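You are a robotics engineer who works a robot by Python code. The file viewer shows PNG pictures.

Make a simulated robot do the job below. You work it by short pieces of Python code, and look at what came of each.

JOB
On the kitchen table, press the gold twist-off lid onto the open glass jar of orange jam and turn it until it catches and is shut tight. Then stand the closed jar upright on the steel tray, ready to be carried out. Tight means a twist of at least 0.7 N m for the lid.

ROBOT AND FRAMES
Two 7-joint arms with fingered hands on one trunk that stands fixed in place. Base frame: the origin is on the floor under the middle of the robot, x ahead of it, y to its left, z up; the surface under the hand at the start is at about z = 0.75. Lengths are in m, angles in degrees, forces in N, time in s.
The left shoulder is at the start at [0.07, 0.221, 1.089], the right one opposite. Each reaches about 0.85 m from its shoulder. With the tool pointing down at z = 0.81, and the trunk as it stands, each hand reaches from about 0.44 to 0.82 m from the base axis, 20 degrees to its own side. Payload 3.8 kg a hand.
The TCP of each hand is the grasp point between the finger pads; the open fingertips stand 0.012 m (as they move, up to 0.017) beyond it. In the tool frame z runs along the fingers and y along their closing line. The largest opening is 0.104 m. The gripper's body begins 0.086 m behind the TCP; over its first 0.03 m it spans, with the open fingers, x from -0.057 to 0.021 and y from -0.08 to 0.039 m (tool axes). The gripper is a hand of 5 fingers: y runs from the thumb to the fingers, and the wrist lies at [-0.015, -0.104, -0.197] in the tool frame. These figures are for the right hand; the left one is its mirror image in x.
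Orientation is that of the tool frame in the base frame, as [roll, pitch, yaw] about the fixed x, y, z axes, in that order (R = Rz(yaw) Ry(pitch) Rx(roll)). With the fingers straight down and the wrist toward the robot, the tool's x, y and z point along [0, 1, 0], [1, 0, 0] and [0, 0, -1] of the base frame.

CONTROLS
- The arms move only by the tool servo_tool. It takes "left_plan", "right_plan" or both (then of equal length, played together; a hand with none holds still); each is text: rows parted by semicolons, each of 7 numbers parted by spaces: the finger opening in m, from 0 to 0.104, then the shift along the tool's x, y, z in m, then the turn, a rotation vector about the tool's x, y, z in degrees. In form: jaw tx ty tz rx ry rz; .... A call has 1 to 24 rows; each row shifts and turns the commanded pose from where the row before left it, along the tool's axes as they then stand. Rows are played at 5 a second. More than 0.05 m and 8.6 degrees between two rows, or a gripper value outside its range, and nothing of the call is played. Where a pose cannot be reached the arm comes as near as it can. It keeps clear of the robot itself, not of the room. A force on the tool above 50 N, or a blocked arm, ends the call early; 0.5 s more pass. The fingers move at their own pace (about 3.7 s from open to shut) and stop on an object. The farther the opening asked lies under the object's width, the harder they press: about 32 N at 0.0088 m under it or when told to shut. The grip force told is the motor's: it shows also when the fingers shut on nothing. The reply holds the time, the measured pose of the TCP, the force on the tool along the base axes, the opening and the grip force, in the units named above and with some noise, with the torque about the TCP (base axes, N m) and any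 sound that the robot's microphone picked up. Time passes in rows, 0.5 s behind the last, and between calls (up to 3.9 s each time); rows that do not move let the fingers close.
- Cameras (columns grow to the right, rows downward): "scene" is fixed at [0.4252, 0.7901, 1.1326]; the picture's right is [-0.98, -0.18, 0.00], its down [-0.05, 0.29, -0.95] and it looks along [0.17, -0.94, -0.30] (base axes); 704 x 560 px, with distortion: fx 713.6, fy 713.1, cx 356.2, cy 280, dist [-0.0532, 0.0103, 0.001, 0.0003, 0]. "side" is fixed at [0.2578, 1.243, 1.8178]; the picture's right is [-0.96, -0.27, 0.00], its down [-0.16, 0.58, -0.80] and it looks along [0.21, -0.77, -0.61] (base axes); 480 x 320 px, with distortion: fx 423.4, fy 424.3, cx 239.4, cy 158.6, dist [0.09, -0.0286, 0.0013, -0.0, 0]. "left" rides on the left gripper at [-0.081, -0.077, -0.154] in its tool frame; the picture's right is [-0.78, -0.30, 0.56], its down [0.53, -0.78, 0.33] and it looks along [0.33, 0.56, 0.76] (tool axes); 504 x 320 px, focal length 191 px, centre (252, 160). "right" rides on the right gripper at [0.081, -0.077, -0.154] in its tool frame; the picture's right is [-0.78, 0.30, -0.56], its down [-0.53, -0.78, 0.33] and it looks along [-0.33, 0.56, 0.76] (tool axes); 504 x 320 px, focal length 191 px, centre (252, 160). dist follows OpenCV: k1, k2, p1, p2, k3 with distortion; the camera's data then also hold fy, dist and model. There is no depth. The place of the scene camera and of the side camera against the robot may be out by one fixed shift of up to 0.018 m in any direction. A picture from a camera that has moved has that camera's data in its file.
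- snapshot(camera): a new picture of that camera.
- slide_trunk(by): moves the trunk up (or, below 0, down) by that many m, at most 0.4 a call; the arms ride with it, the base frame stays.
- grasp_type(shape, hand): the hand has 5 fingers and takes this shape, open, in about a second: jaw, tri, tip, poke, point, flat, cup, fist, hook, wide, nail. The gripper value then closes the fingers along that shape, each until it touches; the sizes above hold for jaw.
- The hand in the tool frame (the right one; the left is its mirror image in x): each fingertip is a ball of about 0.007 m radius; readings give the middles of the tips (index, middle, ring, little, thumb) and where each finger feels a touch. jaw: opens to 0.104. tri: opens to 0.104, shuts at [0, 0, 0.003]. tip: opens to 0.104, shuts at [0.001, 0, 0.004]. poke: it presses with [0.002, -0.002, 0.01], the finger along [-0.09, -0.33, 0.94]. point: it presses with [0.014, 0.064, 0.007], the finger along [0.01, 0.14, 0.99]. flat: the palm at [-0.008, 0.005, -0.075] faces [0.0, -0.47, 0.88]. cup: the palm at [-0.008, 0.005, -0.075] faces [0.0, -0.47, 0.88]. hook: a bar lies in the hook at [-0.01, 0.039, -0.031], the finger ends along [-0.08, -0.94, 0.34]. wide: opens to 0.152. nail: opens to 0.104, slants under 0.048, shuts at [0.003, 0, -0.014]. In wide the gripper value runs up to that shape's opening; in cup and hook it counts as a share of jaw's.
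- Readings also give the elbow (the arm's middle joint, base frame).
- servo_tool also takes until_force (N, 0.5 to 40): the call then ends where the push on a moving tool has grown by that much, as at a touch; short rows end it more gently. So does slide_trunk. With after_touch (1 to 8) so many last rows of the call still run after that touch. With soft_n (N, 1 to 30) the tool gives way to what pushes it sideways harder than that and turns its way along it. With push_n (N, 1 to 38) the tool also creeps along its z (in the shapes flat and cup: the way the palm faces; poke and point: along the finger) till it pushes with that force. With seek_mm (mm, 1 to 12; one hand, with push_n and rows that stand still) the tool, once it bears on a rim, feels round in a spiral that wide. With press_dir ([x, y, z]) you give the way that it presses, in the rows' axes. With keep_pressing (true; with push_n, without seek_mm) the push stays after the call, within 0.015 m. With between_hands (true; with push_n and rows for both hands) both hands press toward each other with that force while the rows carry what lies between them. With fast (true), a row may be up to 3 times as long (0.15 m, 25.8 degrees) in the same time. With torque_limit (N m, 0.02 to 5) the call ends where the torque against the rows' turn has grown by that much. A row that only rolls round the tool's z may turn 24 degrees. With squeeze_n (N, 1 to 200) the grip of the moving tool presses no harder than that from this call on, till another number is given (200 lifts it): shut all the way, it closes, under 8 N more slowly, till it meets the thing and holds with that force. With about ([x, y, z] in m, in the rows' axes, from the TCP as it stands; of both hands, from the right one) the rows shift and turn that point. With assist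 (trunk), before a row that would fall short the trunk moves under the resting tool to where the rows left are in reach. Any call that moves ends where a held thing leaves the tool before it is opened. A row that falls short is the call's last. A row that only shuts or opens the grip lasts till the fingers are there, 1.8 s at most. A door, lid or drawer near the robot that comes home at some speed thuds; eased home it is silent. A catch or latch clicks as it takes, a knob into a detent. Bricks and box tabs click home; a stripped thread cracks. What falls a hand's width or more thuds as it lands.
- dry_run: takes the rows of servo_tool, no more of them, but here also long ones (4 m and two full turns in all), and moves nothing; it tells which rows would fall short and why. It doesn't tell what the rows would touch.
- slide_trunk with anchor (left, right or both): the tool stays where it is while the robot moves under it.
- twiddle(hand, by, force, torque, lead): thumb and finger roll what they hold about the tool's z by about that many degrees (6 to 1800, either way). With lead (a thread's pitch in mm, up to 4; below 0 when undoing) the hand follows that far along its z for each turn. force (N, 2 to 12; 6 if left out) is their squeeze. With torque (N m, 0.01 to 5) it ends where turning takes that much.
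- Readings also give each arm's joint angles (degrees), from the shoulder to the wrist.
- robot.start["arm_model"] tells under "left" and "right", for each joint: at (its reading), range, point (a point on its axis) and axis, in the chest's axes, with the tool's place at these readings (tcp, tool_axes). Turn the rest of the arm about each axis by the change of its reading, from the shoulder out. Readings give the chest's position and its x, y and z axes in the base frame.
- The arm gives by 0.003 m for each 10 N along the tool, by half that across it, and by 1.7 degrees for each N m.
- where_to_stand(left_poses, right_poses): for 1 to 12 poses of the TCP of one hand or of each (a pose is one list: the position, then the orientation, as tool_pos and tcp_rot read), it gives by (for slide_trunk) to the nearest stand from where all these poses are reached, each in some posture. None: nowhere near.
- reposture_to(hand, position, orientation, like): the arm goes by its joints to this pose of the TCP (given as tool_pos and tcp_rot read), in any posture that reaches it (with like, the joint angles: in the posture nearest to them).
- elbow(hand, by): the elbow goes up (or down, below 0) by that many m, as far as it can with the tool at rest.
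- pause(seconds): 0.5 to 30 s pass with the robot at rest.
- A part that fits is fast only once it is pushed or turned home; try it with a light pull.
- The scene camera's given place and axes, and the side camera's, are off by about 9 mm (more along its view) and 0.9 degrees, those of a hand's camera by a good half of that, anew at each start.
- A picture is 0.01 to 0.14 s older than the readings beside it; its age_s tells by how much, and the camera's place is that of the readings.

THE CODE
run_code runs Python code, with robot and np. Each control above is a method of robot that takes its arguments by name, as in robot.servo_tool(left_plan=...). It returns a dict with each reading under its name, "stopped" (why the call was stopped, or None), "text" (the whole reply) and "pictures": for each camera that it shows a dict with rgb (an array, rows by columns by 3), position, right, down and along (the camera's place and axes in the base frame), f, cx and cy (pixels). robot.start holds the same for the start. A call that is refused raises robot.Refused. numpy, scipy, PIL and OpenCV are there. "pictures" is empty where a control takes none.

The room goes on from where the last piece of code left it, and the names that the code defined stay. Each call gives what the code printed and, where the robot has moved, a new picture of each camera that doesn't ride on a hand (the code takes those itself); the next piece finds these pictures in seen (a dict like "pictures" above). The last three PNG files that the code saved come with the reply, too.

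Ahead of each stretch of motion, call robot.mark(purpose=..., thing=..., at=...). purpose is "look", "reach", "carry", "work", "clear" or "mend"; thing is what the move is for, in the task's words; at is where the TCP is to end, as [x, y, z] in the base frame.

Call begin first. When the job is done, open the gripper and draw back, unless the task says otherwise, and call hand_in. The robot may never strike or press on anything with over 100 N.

Request:
begin()

```text
The code runs in /workdir/runs/start0.
t: 0.0
left_tool_pos: [0.4551, 0.3405, 1.0702]
left_tcp_rot: [-180.0, -0.1, 89.9]
left_wrist_force: [0.2, 0.5, 0.2]
left_wrist_torque: [0.0, -0.01, 0.0]
left_gripper_width: 0.1036
left_gripper_force: 0.1
left_shape: jaw
left_fingertips: [[-0.0064, 0.0575, 0.0025], [0.011, 0.0591, 0.0042], [0.0277, 0.0607, -0.0008], [0.0428, 0.0571, -0.019], [-0.0009, -0.059, 0.001]]
left_joint angles: [55.5, 61.6, 1.4, 120.9, 68.9, -111.0, 28.2]
left_elbow: [0.1867, 0.4748, 1.0102]
right_tool_pos: [0.6126, -0.0433, 0.975]
right_tcp_rot: [-180.0, 0.0, 90.0]
right_wrist_force: [-0.8, -0.1, -0.2]
right_wrist_torque: [0.0, 0.03, -0.02]
right_gripper_width: 0.104
right_gripper_force: 0.0
right_shape: jaw
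right_fingertips: [[0.0066, 0.0579, 0.0029], [-0.0112, 0.0587, 0.0038], [-0.0281, 0.0592, -0.0011], [-0.0432, 0.0571, -0.0183], [0.0006, -0.0588, 0.0021]]
right_joint angles: [73.6, 10.1, -38.2, 91.7, 23.3, -104.8, 39.4]
right_elbow: [0.3337, -0.2532, 0.9715]
trunk travel left (down, up): [-0.173, 0.283]
chest position: [0.0302, -0.0003, 1.097]
chest axes: [[0.978, -0.0004, -0.2085], [0.0004, 1.0, -0.0001], [0.2085, 0.0, 0.978]]
at 0 s; pictures: scene, side
```

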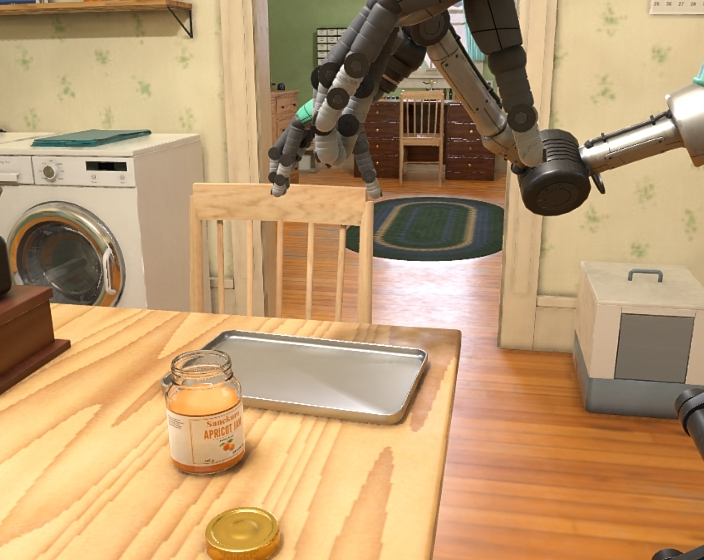

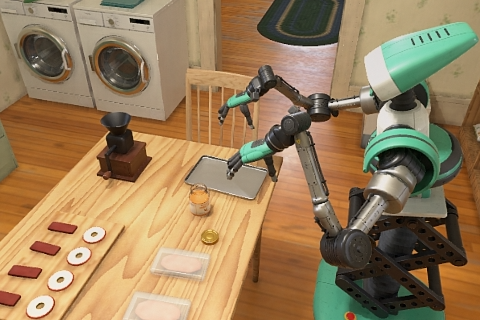

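```python
import numpy as np, cv2
from PIL import Image
s=robot.start
print({k:(v if k not in('pictures','text') else '') for k,v in s.items()})
pics={}
for c in ['scene','side','left','right']:
    r=robot.snapshot(camera=c)
    p=r['pictures'][c]
    pics[c]=p
    print(c,{k:v for k,v in p.items() if k!='rgb'})
im=Image.fromarray(pics['scene']['rgb']).crop((120,300,460,560)).resize((1360,1040),Image.LANCZOS); im.save('a.png')
Image.fromarray(pics['left']['rgb']).resize((1512,960),Image.LANCZOS).save('b.png')
Image.fromarray(pics['right']['rgb']).resize((1512,960),Image.LANCZOS).save('c.png')
```

```text
{'stopped': None, 'text': '', 't': 0.0, 'left_tool_pos': [0.4551, 0.3405, 1.0702], 'left_tcp_rot': [-180.0, -0.1, 89.9], 'left_wrist_force': [0.2, 0.5, 0.2], 'left_wrist_torque': [0.0, -0.01, 0.0], 'left_gripper_width': 0.1036, 'left_gripper_force': 0.1, 'left_shape': 'jaw', 'left_fingertips': [[-0.0064, 0.0575, 0.0025], [0.011, 0.0591, 0.0042], [0.0277, 0.0607, -0.0008], [0.0428, 0.0571, -0.019], [-0.0009, -0.059, 0.001]], 'left_joint angles': [55.5, 61.6, 1.4, 120.9, 68.9, -111.0, 28.2], 'left_elbow': [0.1867, 0.4748, 1.0102], 'right_tool_pos': [0.6126, -0.0433, 0.975], 'right_tcp_rot': [-180.0, 0.0, 90.0], 'right_wrist_force': [-0.8, -0.1, -0.2], 'right_wrist_torque': [0.0, 0.03, -0.02], 'right_gripper_width': 0.104, 'right_gripper_force': 0.0, 'right_shape': 'jaw', 'right_fingertips': [[0.0066, 0.0579, 0.0029], [-0.0112, 0.0587, 0.0038], [-0.0281, 0.0592, -0.0011], [-0.0432, 0.0571, -0.0183], [0.0006, -0.0588, 0.0021]], 'right_joint angles': [73.6, 10.1, -38.2, 91.7, 23.3, -104.8, 39.4], 'right_elbow': [0.3337, -0.2532, 0.9715], 'trunk travel left (down, up)': [-0.173, 0.283], 'chest position': [0.0302, -0.0003, 1.097], 'chest axes': [[0.978, -0.0004, -0.2085], [0.0004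, 1.0, -0.0001], [0.2085, 0.0, 0.978]], 'pictures': '', 'arm_model': {'left': {'at': [55.5, 61.56, 1.45, 120.91, 68.9, -111.01, 28.21], 'range': [[-66.0, 170.0], [-23.0, 147.0], [-147.0, 147.0], [2.0, 144.0], [-164.0, 164.0], [-115.0, 115.0], [-172.0, 172.0]], 'point': [[0.0396, 0.152, 0.0002], [0.0396, 0.221, 0.0002], [0.074, 0.298, -0.0234], [0.1705, 0.4781, -0.0537], [0.2169, 0.4543, 0.042], [0.2767, 0.3558, 0.233], [0.3182, 0.3558, 0.1969]], 'axis': [[0.0, -1.0, -0.0001], [0.5661, -0.0001, 0.8243], [-0.3926, -0.8793, 0.2695], [0.7389, -0.476, -0.4769], [-0.2682, 0.4415, -0.8563], [-0.3107, -0.881, -0.3569], [-0.7551, 0.0007, 0.6556]], 'slides': [False, False, False, False, False, False, False], 'tcp': [0.42, 0.3407, 0.0618], 'tool_axes': [[0.0009, 1.0, -0.0001], [0.978, -0.0008, 0.2085], [0.2085, -0.0003, -0.978]]}, 'right': {'at': [73.64, 10.11, -38.22, 91.67, 23.34, -104.77, 39.41], 'range': [[-66.0, 170.0], [-23.0, 147.0], [-147.0, 147.0], [2.0, 144.0], [-164.0, 164.0], [-115.0, 115.0], [-172.0, 172.0]], 'point': [[0.0396, -0.1522, 0.0002], [0.0396, -0.2212, 0.0002], [0.1224, -0.2366, -0.0241], [0.3251, -0.2545, -0.0593], [0.3846, -0.1947, 0.0098], [0.451, -0.0578, 0.1729], [0.4925, -0.0578, 0.1368]], 'axis': [[0.0, -1.0, -0.0001], [-0.2814, 0.0001, -0.9596], [0.9447, -0.1755, -0.2771], [0.0418, -0.7735, 0.6324], [0.2977, 0.6138, 0.7311], [0.4162, -0.7727, 0.4793], [0.7549, -0.0002, -0.6559]], 'slides': [False, False, False, False, False, False, False], 'tcp': [0.5942, -0.0428, 0.0017], 'tool_axes': [[0.0002, 1.0, -0.0001], [0.9781, -0.0002, 0.2081], [0.2081, -0.0001, -0.9781]]}}}
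scene {'position': array([0.4252, 0.7901, 1.1326]), 'right': array([-0.9833, -0.1822,  0.    ]), 'down': array([-0.0546,  0.2946, -0.954 ]), 'along': array([ 0.1738, -0.9381, -0.2997]), 'f': 713.6, 'cx': 356.2, 'cy': 280.0, 'fy': 713.1, 'dist': array([-0.0532,  0.0103,  0.001 ,  0.0003,  0.    ]), 'model': 'radial', 'age_s': 0.03}
side {'position': array([0.2578, 1.243 , 1.8178]), 'right': array([-0.9639, -0.2664,  0.    ]), 'down': array([-0.1616,  0.5846, -0.7951]), 'along': array([ 0.2118, -0.7663, -0.6065]), 'f': 423.4, 'cx': 239.4, 'cy': 158.6, 'fy': 424.3, 'dist': array([ 0.09  , -0.0286,  0.0013, -0.    ,  0.    ]), 'model': 'radial', 'age_s': 0.05}
left {'position': array([0.3778, 0.2592, 1.2245]), 'right': array([-0.2968, -0.7759, -0.5566]), 'down': array([-0.7768,  0.5352, -0.3319]), 'along': array([ 0.5554,  0.3339, -0.7616]), 'f': 190.8, 'cx': 252.0, 'cy': 160.0, 'age_s': 0.034}
right {'position': array([0.5364, 0.0381, 1.1308]), 'right': array([ 0.2947, -0.7756,  0.5582]), 'down': array([-0.7766, -0.5348, -0.333 ]), 'along': array([ 0.5569, -0.3354, -0.7599]), 'f': 190.8, 'cx': 252.0, 'cy': 160.0, 'age_s': 0.038}
at 0 s; pictures: a.png, b.png, c.png
```

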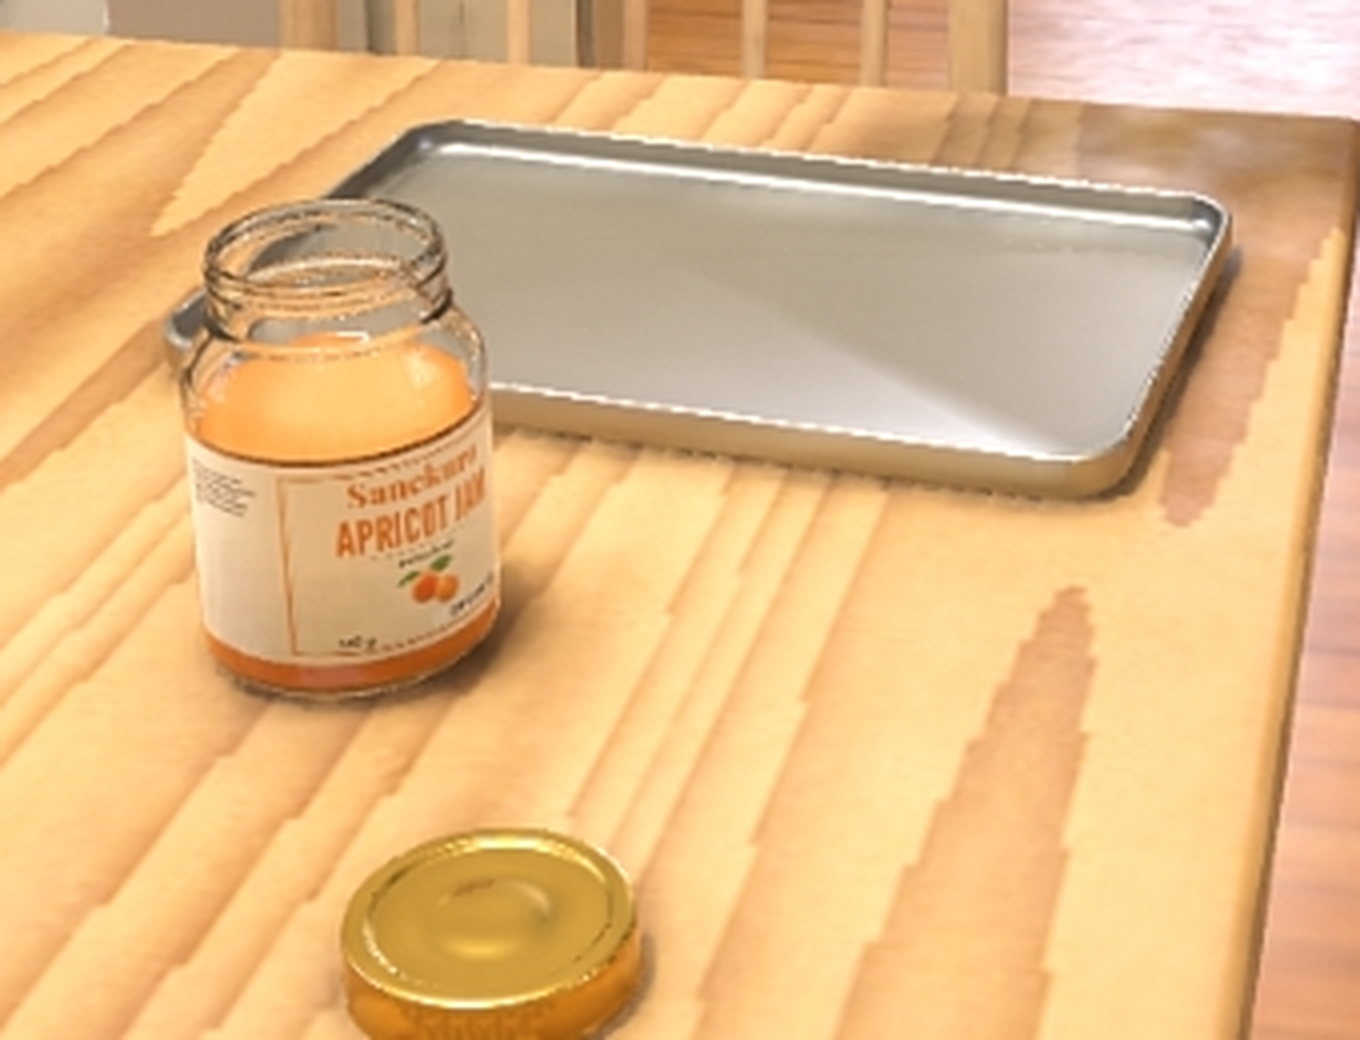

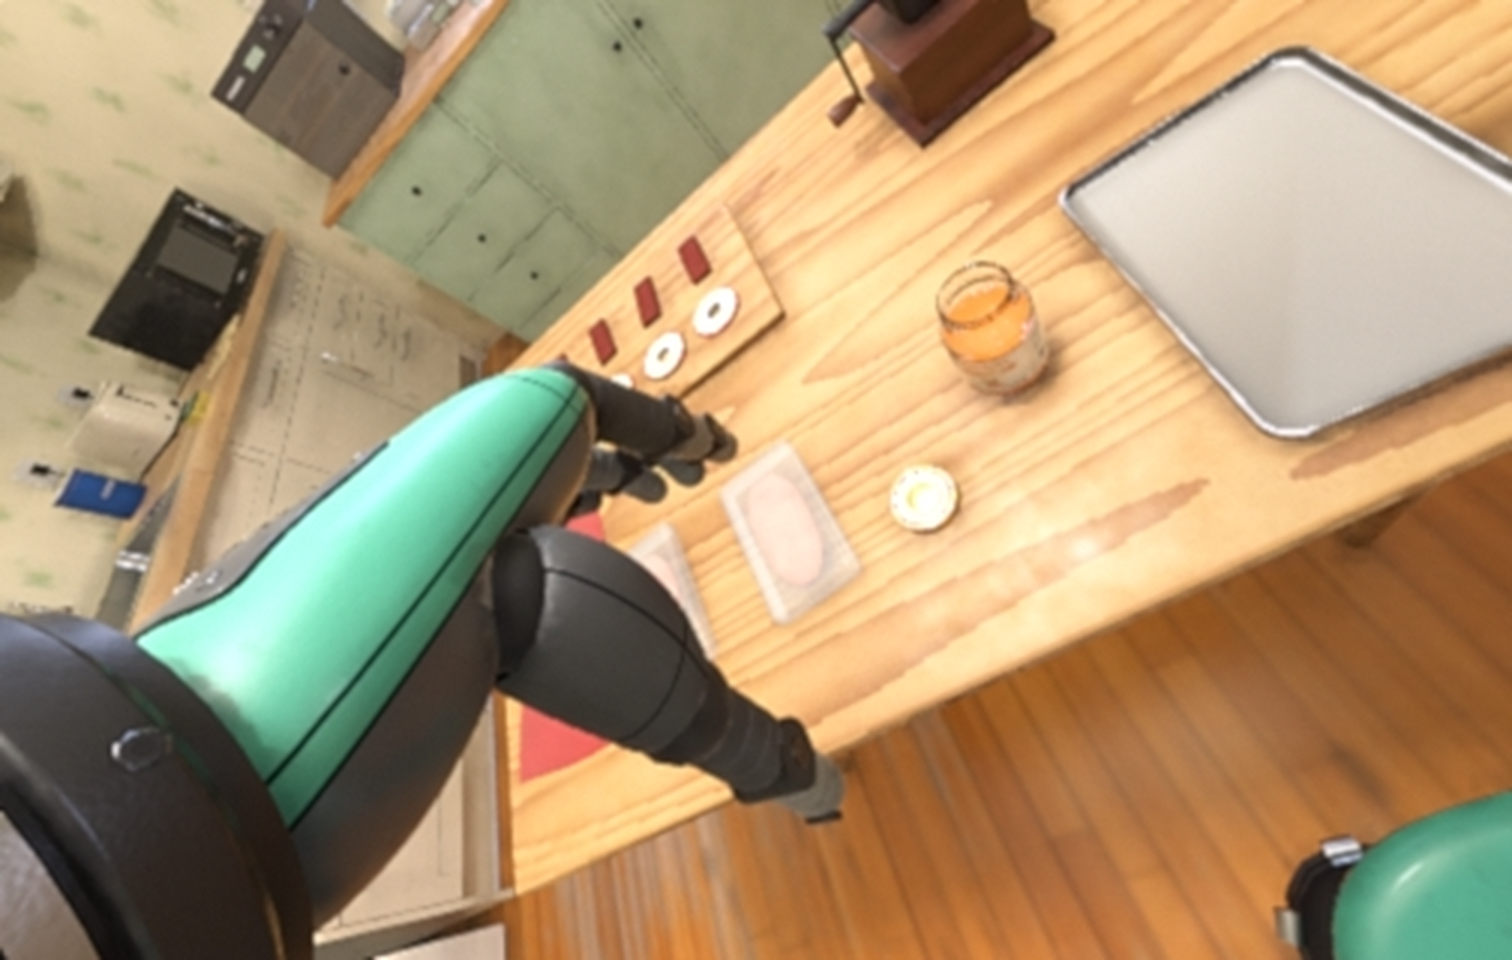

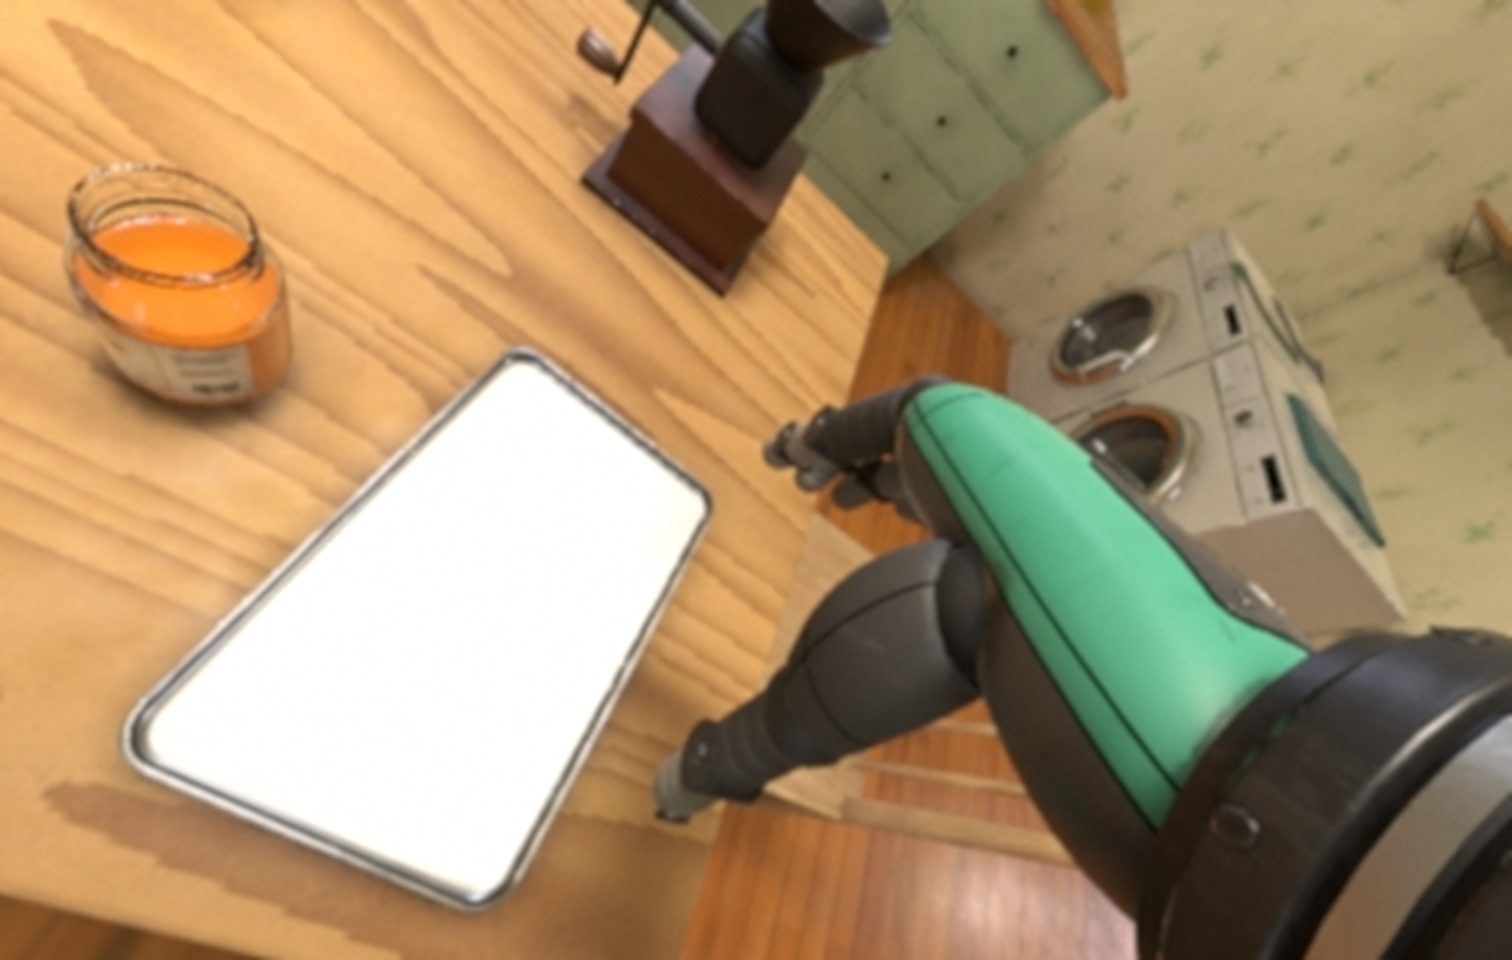

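```python
from scipy.spatial.transform import Rotation as Rot
from scipy.optimize import least_squares
def proj(p,X):
    X=np.atleast_2d(X)-p['position']
    x=X@p['right']; y=X@p['down']; z=X@p['along']
    x=x/z;y=y/z
    if 'dist' in p:
        k1,k2,p1,p2,k3=p['dist']; r2=x*x+y*y
        f=1+k1*r2+k2*r2*r2+k3*r2**3
        x,y=x*f+2*p1*x*y+p2*(r2+2*x*x), y*f+p1*(r2+2*y*y)+2*p2*x*y
    return np.c_[p['cx']+p['f']*x,p['cy']+p.get('fy',p['f'])*y]
def ray(p,u,v):
    x=(u-p['cx'])/p['f'];y=(v-p['cy'])/p.get('fy',p['f'])
    if 'dist' in p:
        K=np.array([[p['f'],0,p['cx']],[0,p['fy'],p['cy']],[0,0,1]])
        x,y=cv2.undistortPoints(np.array([[[u,v]]],float),K,np.array(p['dist']))[0,0]
    d=p['along']+x*p['right']+y*p['down']
    return d/np.linalg.norm(d)
def onz(p,u,v,z):
    d=ray(p,u,v); return p['position']+d*(z-p['position'][2])/d[2]
def tri(obs):
    A=np.zeros((3,3));b=np.zeros(3)
    for p,u,v in obs:
        d=ray(p,u,v);M=np.eye(3)-np.outer(d,d);A+=M;b+=M@p['position']
    X=np.linalg.solve(A,b)
    return X,[np.round(proj(p,X)[0]-[u,v],1) for p,u,v in obs]
def crop(p,box,k,name,pts=None,grid=True):
    x0,y0,x1,y1=box
    a=np.array(Image.fromarray(p['rgb']).crop(box).resize(((x1-x0)*k,(y1-y0)*k),Image.BICUBIC)).copy()
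    if grid:
        st=10 if (x1-x0)<=160 else 20
        for x in range((x0//st+1)*st,x1,st):
            X=int((x-x0+.5)*k); cv2.line(a,(X,0),(X,8),(0,0,255),1); cv2.putText(a,str(x),(X-12,20),0,0.4,(0,0,255),1)
        for y in range((y0//st+1)*st,y1,st):
            Y=int((y-y0+.5)*k); cv2.line(a,(0,Y),(8,Y),(0,0,255),1); cv2.putText(a,str(y),(10,Y+4),0,0.4,(0,0,255),1)
    if pts is not None:
        for u,v in pts:
            cv2.circle(a,(int(round((u-x0+.5)*k)),int(round((v-y0+.5)*k))),1,(0,60,255),-1)
    if name: Image.fromarray(a).save(name)
    return a
crop(pics['scene'],(150,335,300,560),6,'a.png')
crop(pics['left'],(280,70,370,190),10,'b.png')
crop(pics['right'],(10,45,110,145),10,'c.png')
print(tri([(pics['scene'],201,363),(pics['left'],326,99),(pics['right'],54.5,74),(pics['side'],198,189)]))
print(tri([(pics['scene'],242,529),(pics['left'],307.5,165.5),(pics['side'],210,236)]))
```

```text
(array([0.6843187 , 0.2058094 , 0.84528857]), [array([-0.1,  8.9]), array([-4.2,  0.1]), array([4.5, 0.1]), array([ 2.6, -2.2])])
(array([0.60835676, 0.32342409, 0.75384925]), [array([-1.2, 10.6]), array([-1.5, -1.2]), array([ 1.7, -2.1])])
at 0 s; pictures: a.png, b.png, c.png
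```

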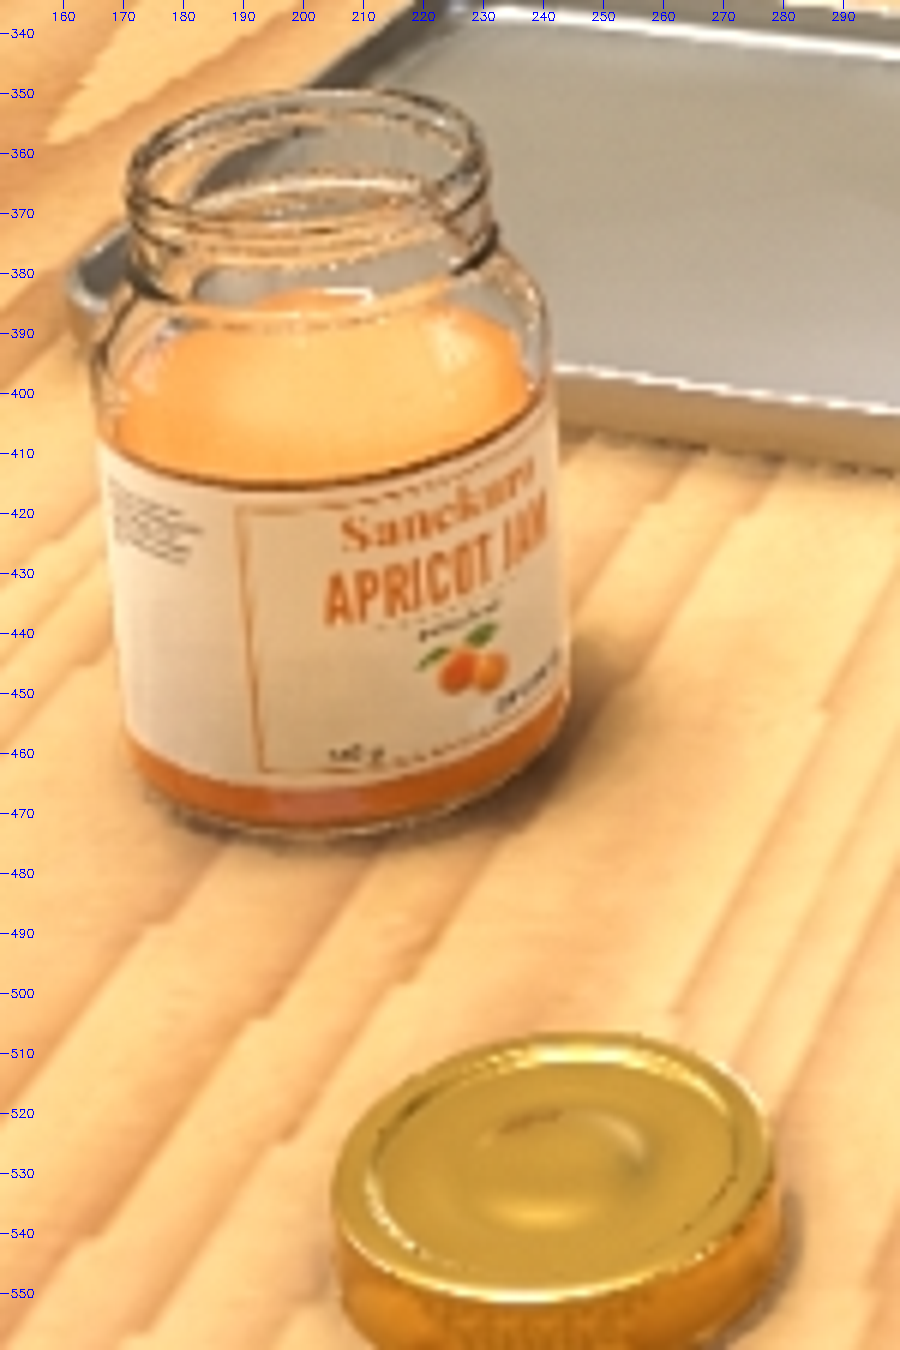

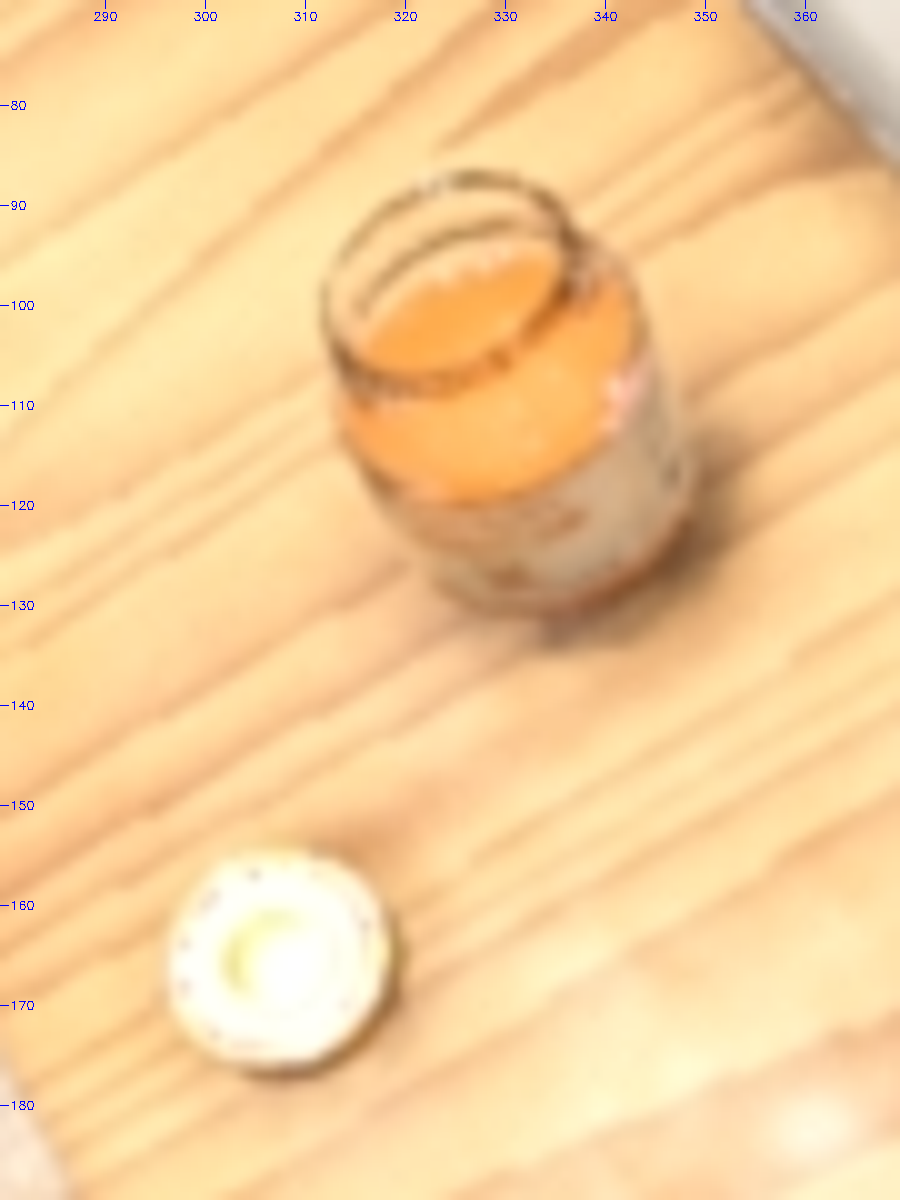

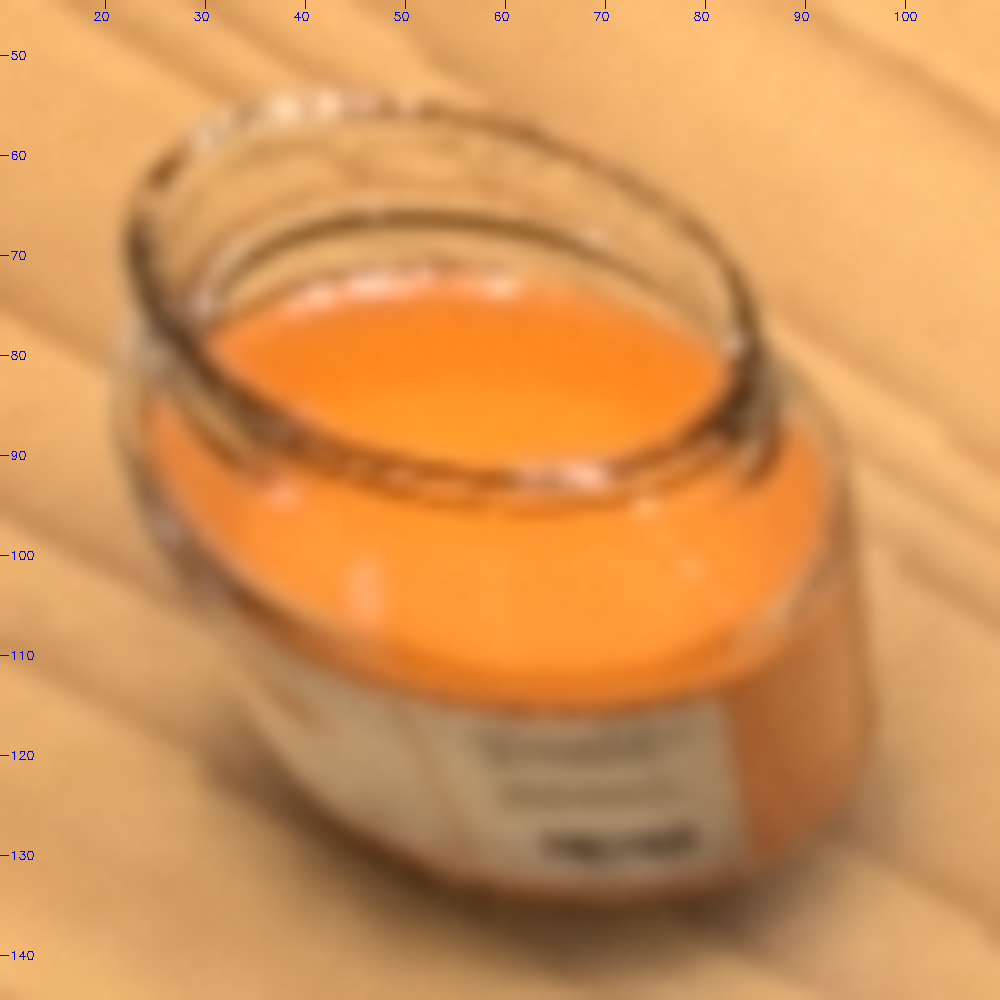

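```python
def pose(r,h):
    return np.array(r[h+'_tool_pos']),Rot.from_euler('xyz',r[h+'_tcp_rot'],degrees=True).as_matrix()
def tips(r,h):
    P,R=pose(r,h); return P+np.array(r[h+'_fingertips'])@R.T
TL=tips(s,'left');TR=tips(s,'right')
print(proj(pics['scene'],TL),proj(pics['scene'],TR))
crop(pics['scene'],(255,90,565,220),5,'a.png',np.r_[proj(pics['scene'],TL),proj(pics['scene'],TR)])
a=crop(pics['left'],(180,120,300,290),6,None,proj(pics['left'],TL))
b=crop(pics['right'],(204,120,324,290),6,None,proj(pics['right'],TR))
Image.fromarray(np.hstack([a,b])).save('b.png')
crop(pics['side'],(170,85,300,260),7,'c.png',np.r_[proj(pics['side'],TL),proj(pics['side'],TR)])
print(proj(pics['left'],TL),proj(pics['right'],TR))
print(proj(pics['side'],TL),proj(pics['side'],TR))
```

```text
[[351.8495351  161.18888132]
 [344.08847568 167.5967472 ]
 [335.92638993 163.25306064]
 [336.27915479 135.47588254]
 [536.28748924 165.26128752]] [[281.73498795 194.67778496]
 [285.15682119 192.75971212]
 [288.36110159 186.49973235]
 [292.81285226 171.14036631]
 [377.37206121 196.3349356 ]]
[[242.63286565 149.01563584]
 [232.00092227 156.62237198]
 [218.7604004  161.63829978]
 [199.01775451 165.89522842]
 [274.78260904 258.7853173 ]] [[259.74736125 150.22301732]
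 [270.86231171 158.24347219]
 [283.96269861 164.0903938 ]
 [303.19807577 167.70323301]
 [227.24187699 260.1346342 ]]
[[238.19364073 166.99229703]
 [235.979154   171.07262812]
 [233.77119564 173.21689101]
 [233.4479958  171.63697899]
 [278.0969128  174.79085111]] [[224.15504255 120.36740564]
 [225.34591889 118.09633984]
 [226.49380515 114.68225807]
 [228.09225085 108.83228319]
 [254.92795351 123.86905667]]
at 0 s; pictures: a.png, b.png, c.png
```

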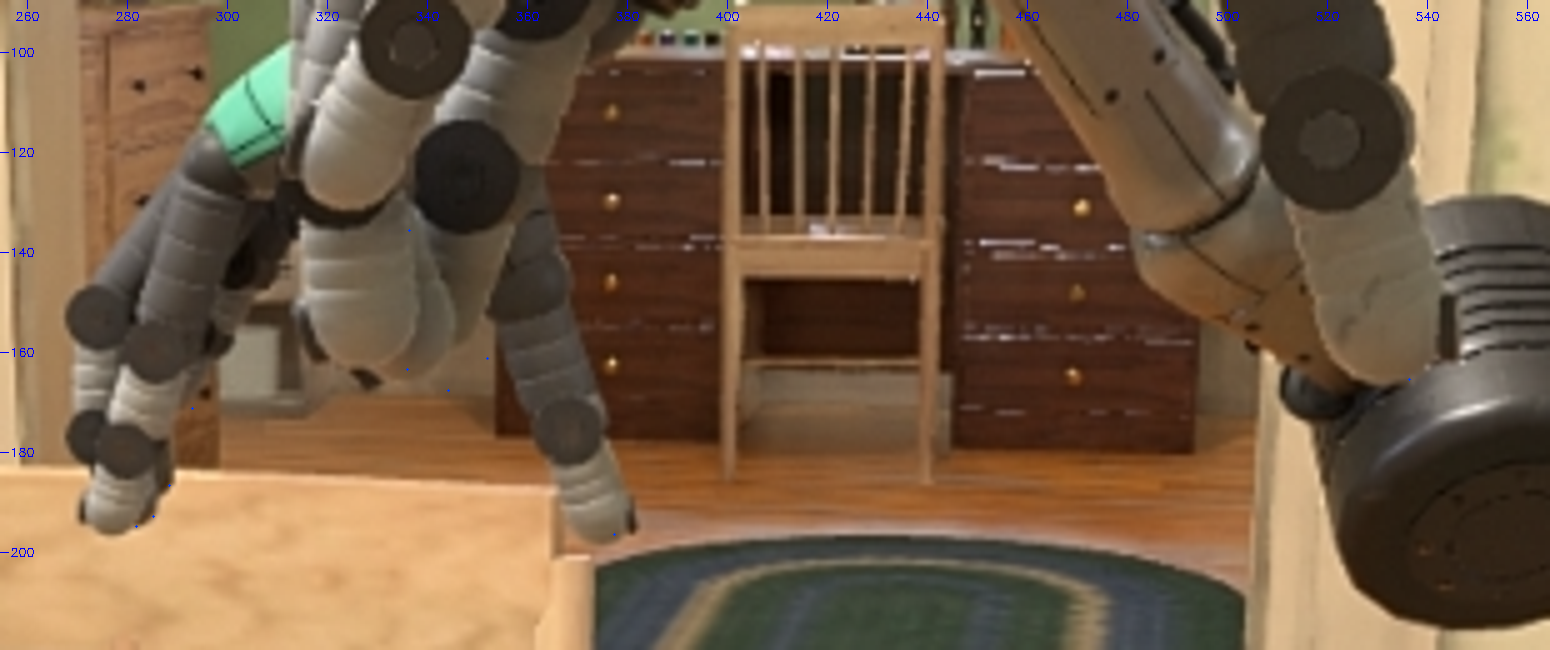

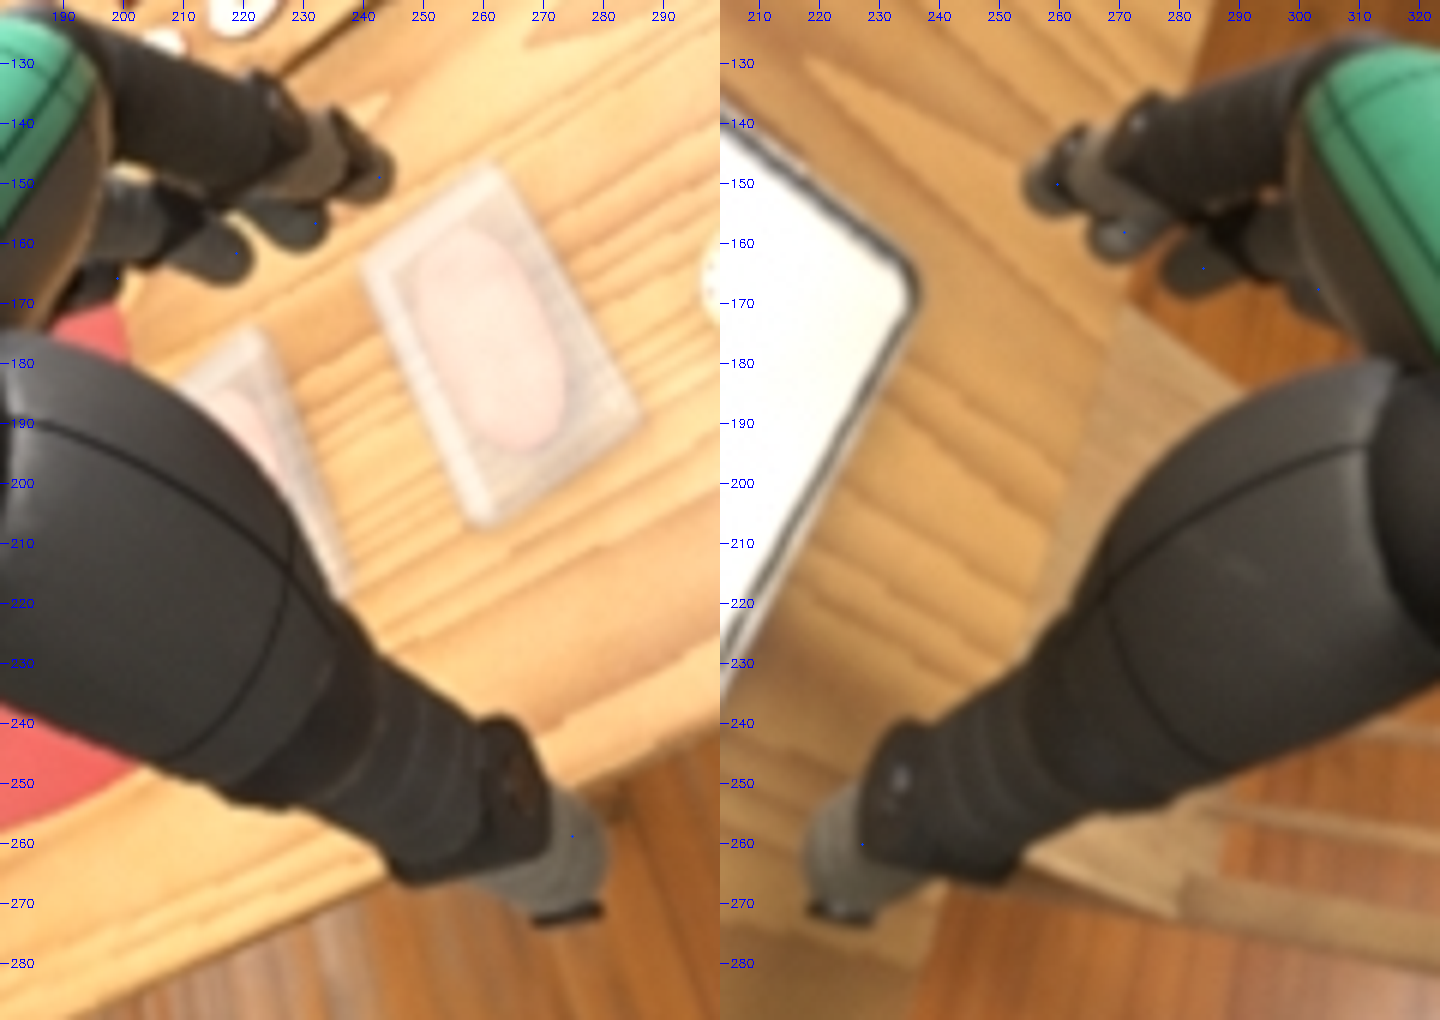

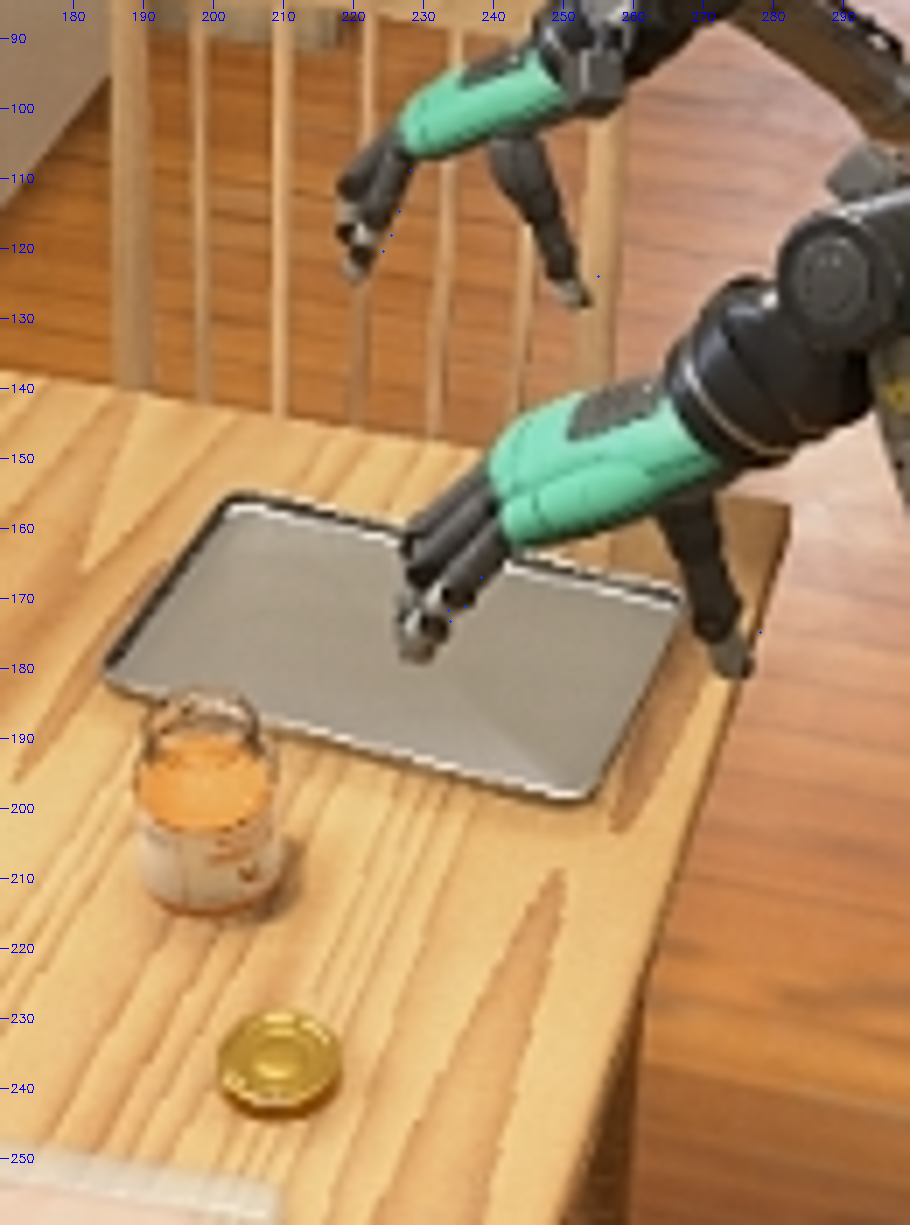

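```python
CAM=['scene','side','left','right']
def corr(p,d):
    # d: 3 shift (camera axes), 3 rotvec (camera axes)
    B=np.c_[p['right'],p['down'],p['along']]
    U,_,Vt=np.linalg.svd(B);B=U@Vt
    q=dict(p);q['position']=p['position']+B@d[:3]
    B2=B@Rot.from_rotvec(d[3:]).as_matrix()
    q['right'],q['down'],q['along']=B2.T
    return q
known=[('scene',pics['scene'],TL[4],(528.5,156),1.5),('scene',pics['scene'],TL[2],(326.5,152),1.5),('scene',pics['scene'],TL[3],(325,122),2),('scene',pics['scene'],TL[1],(333.5,155),2),
('scene',pics['scene'],TR[0],(277,191),1),('scene',pics['scene'],TR[4],(374,192.3),1),
('left',pics['left'],TL[0],(240,148.3),1),('left',pics['left'],TL[1],(229,156),1),('left',pics['left'],TL[2],(216.3,161.5),1),('left',pics['left'],TL[4],(272.5,261),2),
('right',pics['right'],TR[0],(259,150),1),('right',pics['right'],TR[1],(270,158),1),('right',pics['right'],TR[2],(282.5,163.5),1),('right',pics['right'],TR[4],(226,262),2),
('side',pics['side'],TR[0],(220.3,122.5),.7),('side',pics['side'],TR[4],(251.5,126.3),.7),('side',pics['side'],TL[4],(274.3,178.5),.7),('side',pics['side'],TL[2],(229,177),1)]
free=[ # (on table?, obs)
(False,[('scene',pics['scene'],(200.5,361.5),1),('left',pics['left'],(324.3,97.5),.7),('right',pics['right'],(54.5,74.5),1),('side',pics['side'],(198.3,189),1)]),
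(False,[('scene',pics['scene'],(241.5,528),1),('left',pics['left'],(307.5,165.2),.7),('side',pics['side'],(209.5,235.5),.7)]),
(True,[('scene',pics['scene'],(388,447),2),('left',pics['left'],(402.5,161),1.5),('right',pics['right'],(15.5,265),2.5),('side',pics['side'],(249.5,208.5),1.5)]),
]
def BA(known,free,ztab=None,verbose=True):
    X0=[tri([(p,*uv) for c,p,uv,sg in o])[0] for t,o in free]
    def res(x):
        D=dict(zip(CAM,x[:24].reshape(4,6)));zt=x[24];X=x[25:].reshape(-1,3)
        r=[];cache={}
        def cp(c,p):
            if id(p) not in cache: cache[id(p)]=corr(p,D[c])
            return cache[id(p)]
        for c,p,P,uv,sg in known: r+=list((proj(cp(c,p),P)[0]-uv)/sg)
        for (t,o),P in zip(free,X):
            for c,p,uv,sg in o: r+=list((proj(cp(c,p),P)[0]-uv)/sg)
            if t: r.append((P[2]-zt)/0.0003)
        for c in CAM:
            k=1 if c in('scene','side') else .45
            r+=list(D[c][:3]/(0.008*k))+list(D[c][3:]/np.radians(0.6*(1 if k==1 else .6)))
        r.append((zt-0.75)/0.01 if ztab is None else (zt-ztab)/0.0005)
        return np.array(r)
    x0=np.r_[np.zeros(24),.75,np.ravel(X0)]
    o=least_squares(res,x0,x_scale=0.005,loss='soft_l1')
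    D=dict(zip(CAM,o.x[:24].reshape(4,6)))
    if verbose:
        for c in CAM: print(c,np.round(D[c][:3]*1000,1),np.round(np.degrees(D[c][3:]),2))
        print('ztab',o.x[24],'rms',np.sqrt(np.mean(o.fun**2)))
    return D,o.x[24],o.x[25:].reshape(-1,3),o
D,zt,X,o=BA(known,free);print(X,np.round(o.fun,1))
def ortho(p,z,x0=.35,x1=1.05,y0=-.25,y1=.55,res=.001):
    xs=np.arange(x1,x0,-res);ys=np.arange(y1,y0,-res)
    Y,Xx=np.meshgrid(ys,xs)
    uv=proj(p,np.c_[Xx.ravel(),Y.ravel(),np.full(Xx.size,z)]).astype(np.float32)
    return cv2.remap(p['rgb'],uv[:,0].reshape(Xx.shape),uv[:,1].reshape(Xx.shape),cv2.INTER_CUBIC)
O={c:ortho(corr(pics[c],D[c]),zt) for c in CAM}
Image.fromarray(np.vstack([np.hstack([O['scene'],O['side']]),np.hstack([O['left'],O['right']])])).save('a.png')
```

```text
scene [7.  7.8 4.7] [ 0.24 -0.13 -0.16]
side [ 2.8 -6.9  5.4] [ 0.12  0.42 -0.22]
left [2.3 0.1 3.3] [-0.04  0.05 -0.25]
right [ 0.8 -0.2  2.1] [-0.12  0.11  0.09]
ztab 0.7398321438841444 rms 1.317496921940752
[[0.67885927 0.20180942 0.84989817]
 [0.60147226 0.31879573 0.75840896]
 [0.5065198  0.13869971 0.73982573]] [  0.   -0.9  -0.4  -0.    0.4   0.6   0.5   1.    0.4  -0.4  -0.6   0.1
   0.3   0.3   0.6   0.2  -0.2  -0.2  -0.4  -0.2  -0.3  -0.1  -0.   -0.1
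   0.7   0.3  -0.1  -0.4   0.1   0.5  -0.4   0.4  -0.4  -0.2   0.6  -0.4
  -0.1  -0.3  -0.9   0.6   0.1   0.6  -0.1  -0.8   0.1   0.1  -0.2  -0.3
   0.2   0.1  -0.1   0.3   2.9  -1.5  -1.1 -10.8   0.5  -0.   -0.    0.9
   1.    0.6   0.4  -0.2  -0.3   0.3  -0.9   0.7   0.2   0.7  -0.4   0.6
   0.    0.9  -0.1   0.1  -0.7   0.2  -0.    0.6  -0.3   0.3   0.2  -1. ]
at 0 s; pictures: a.png
```

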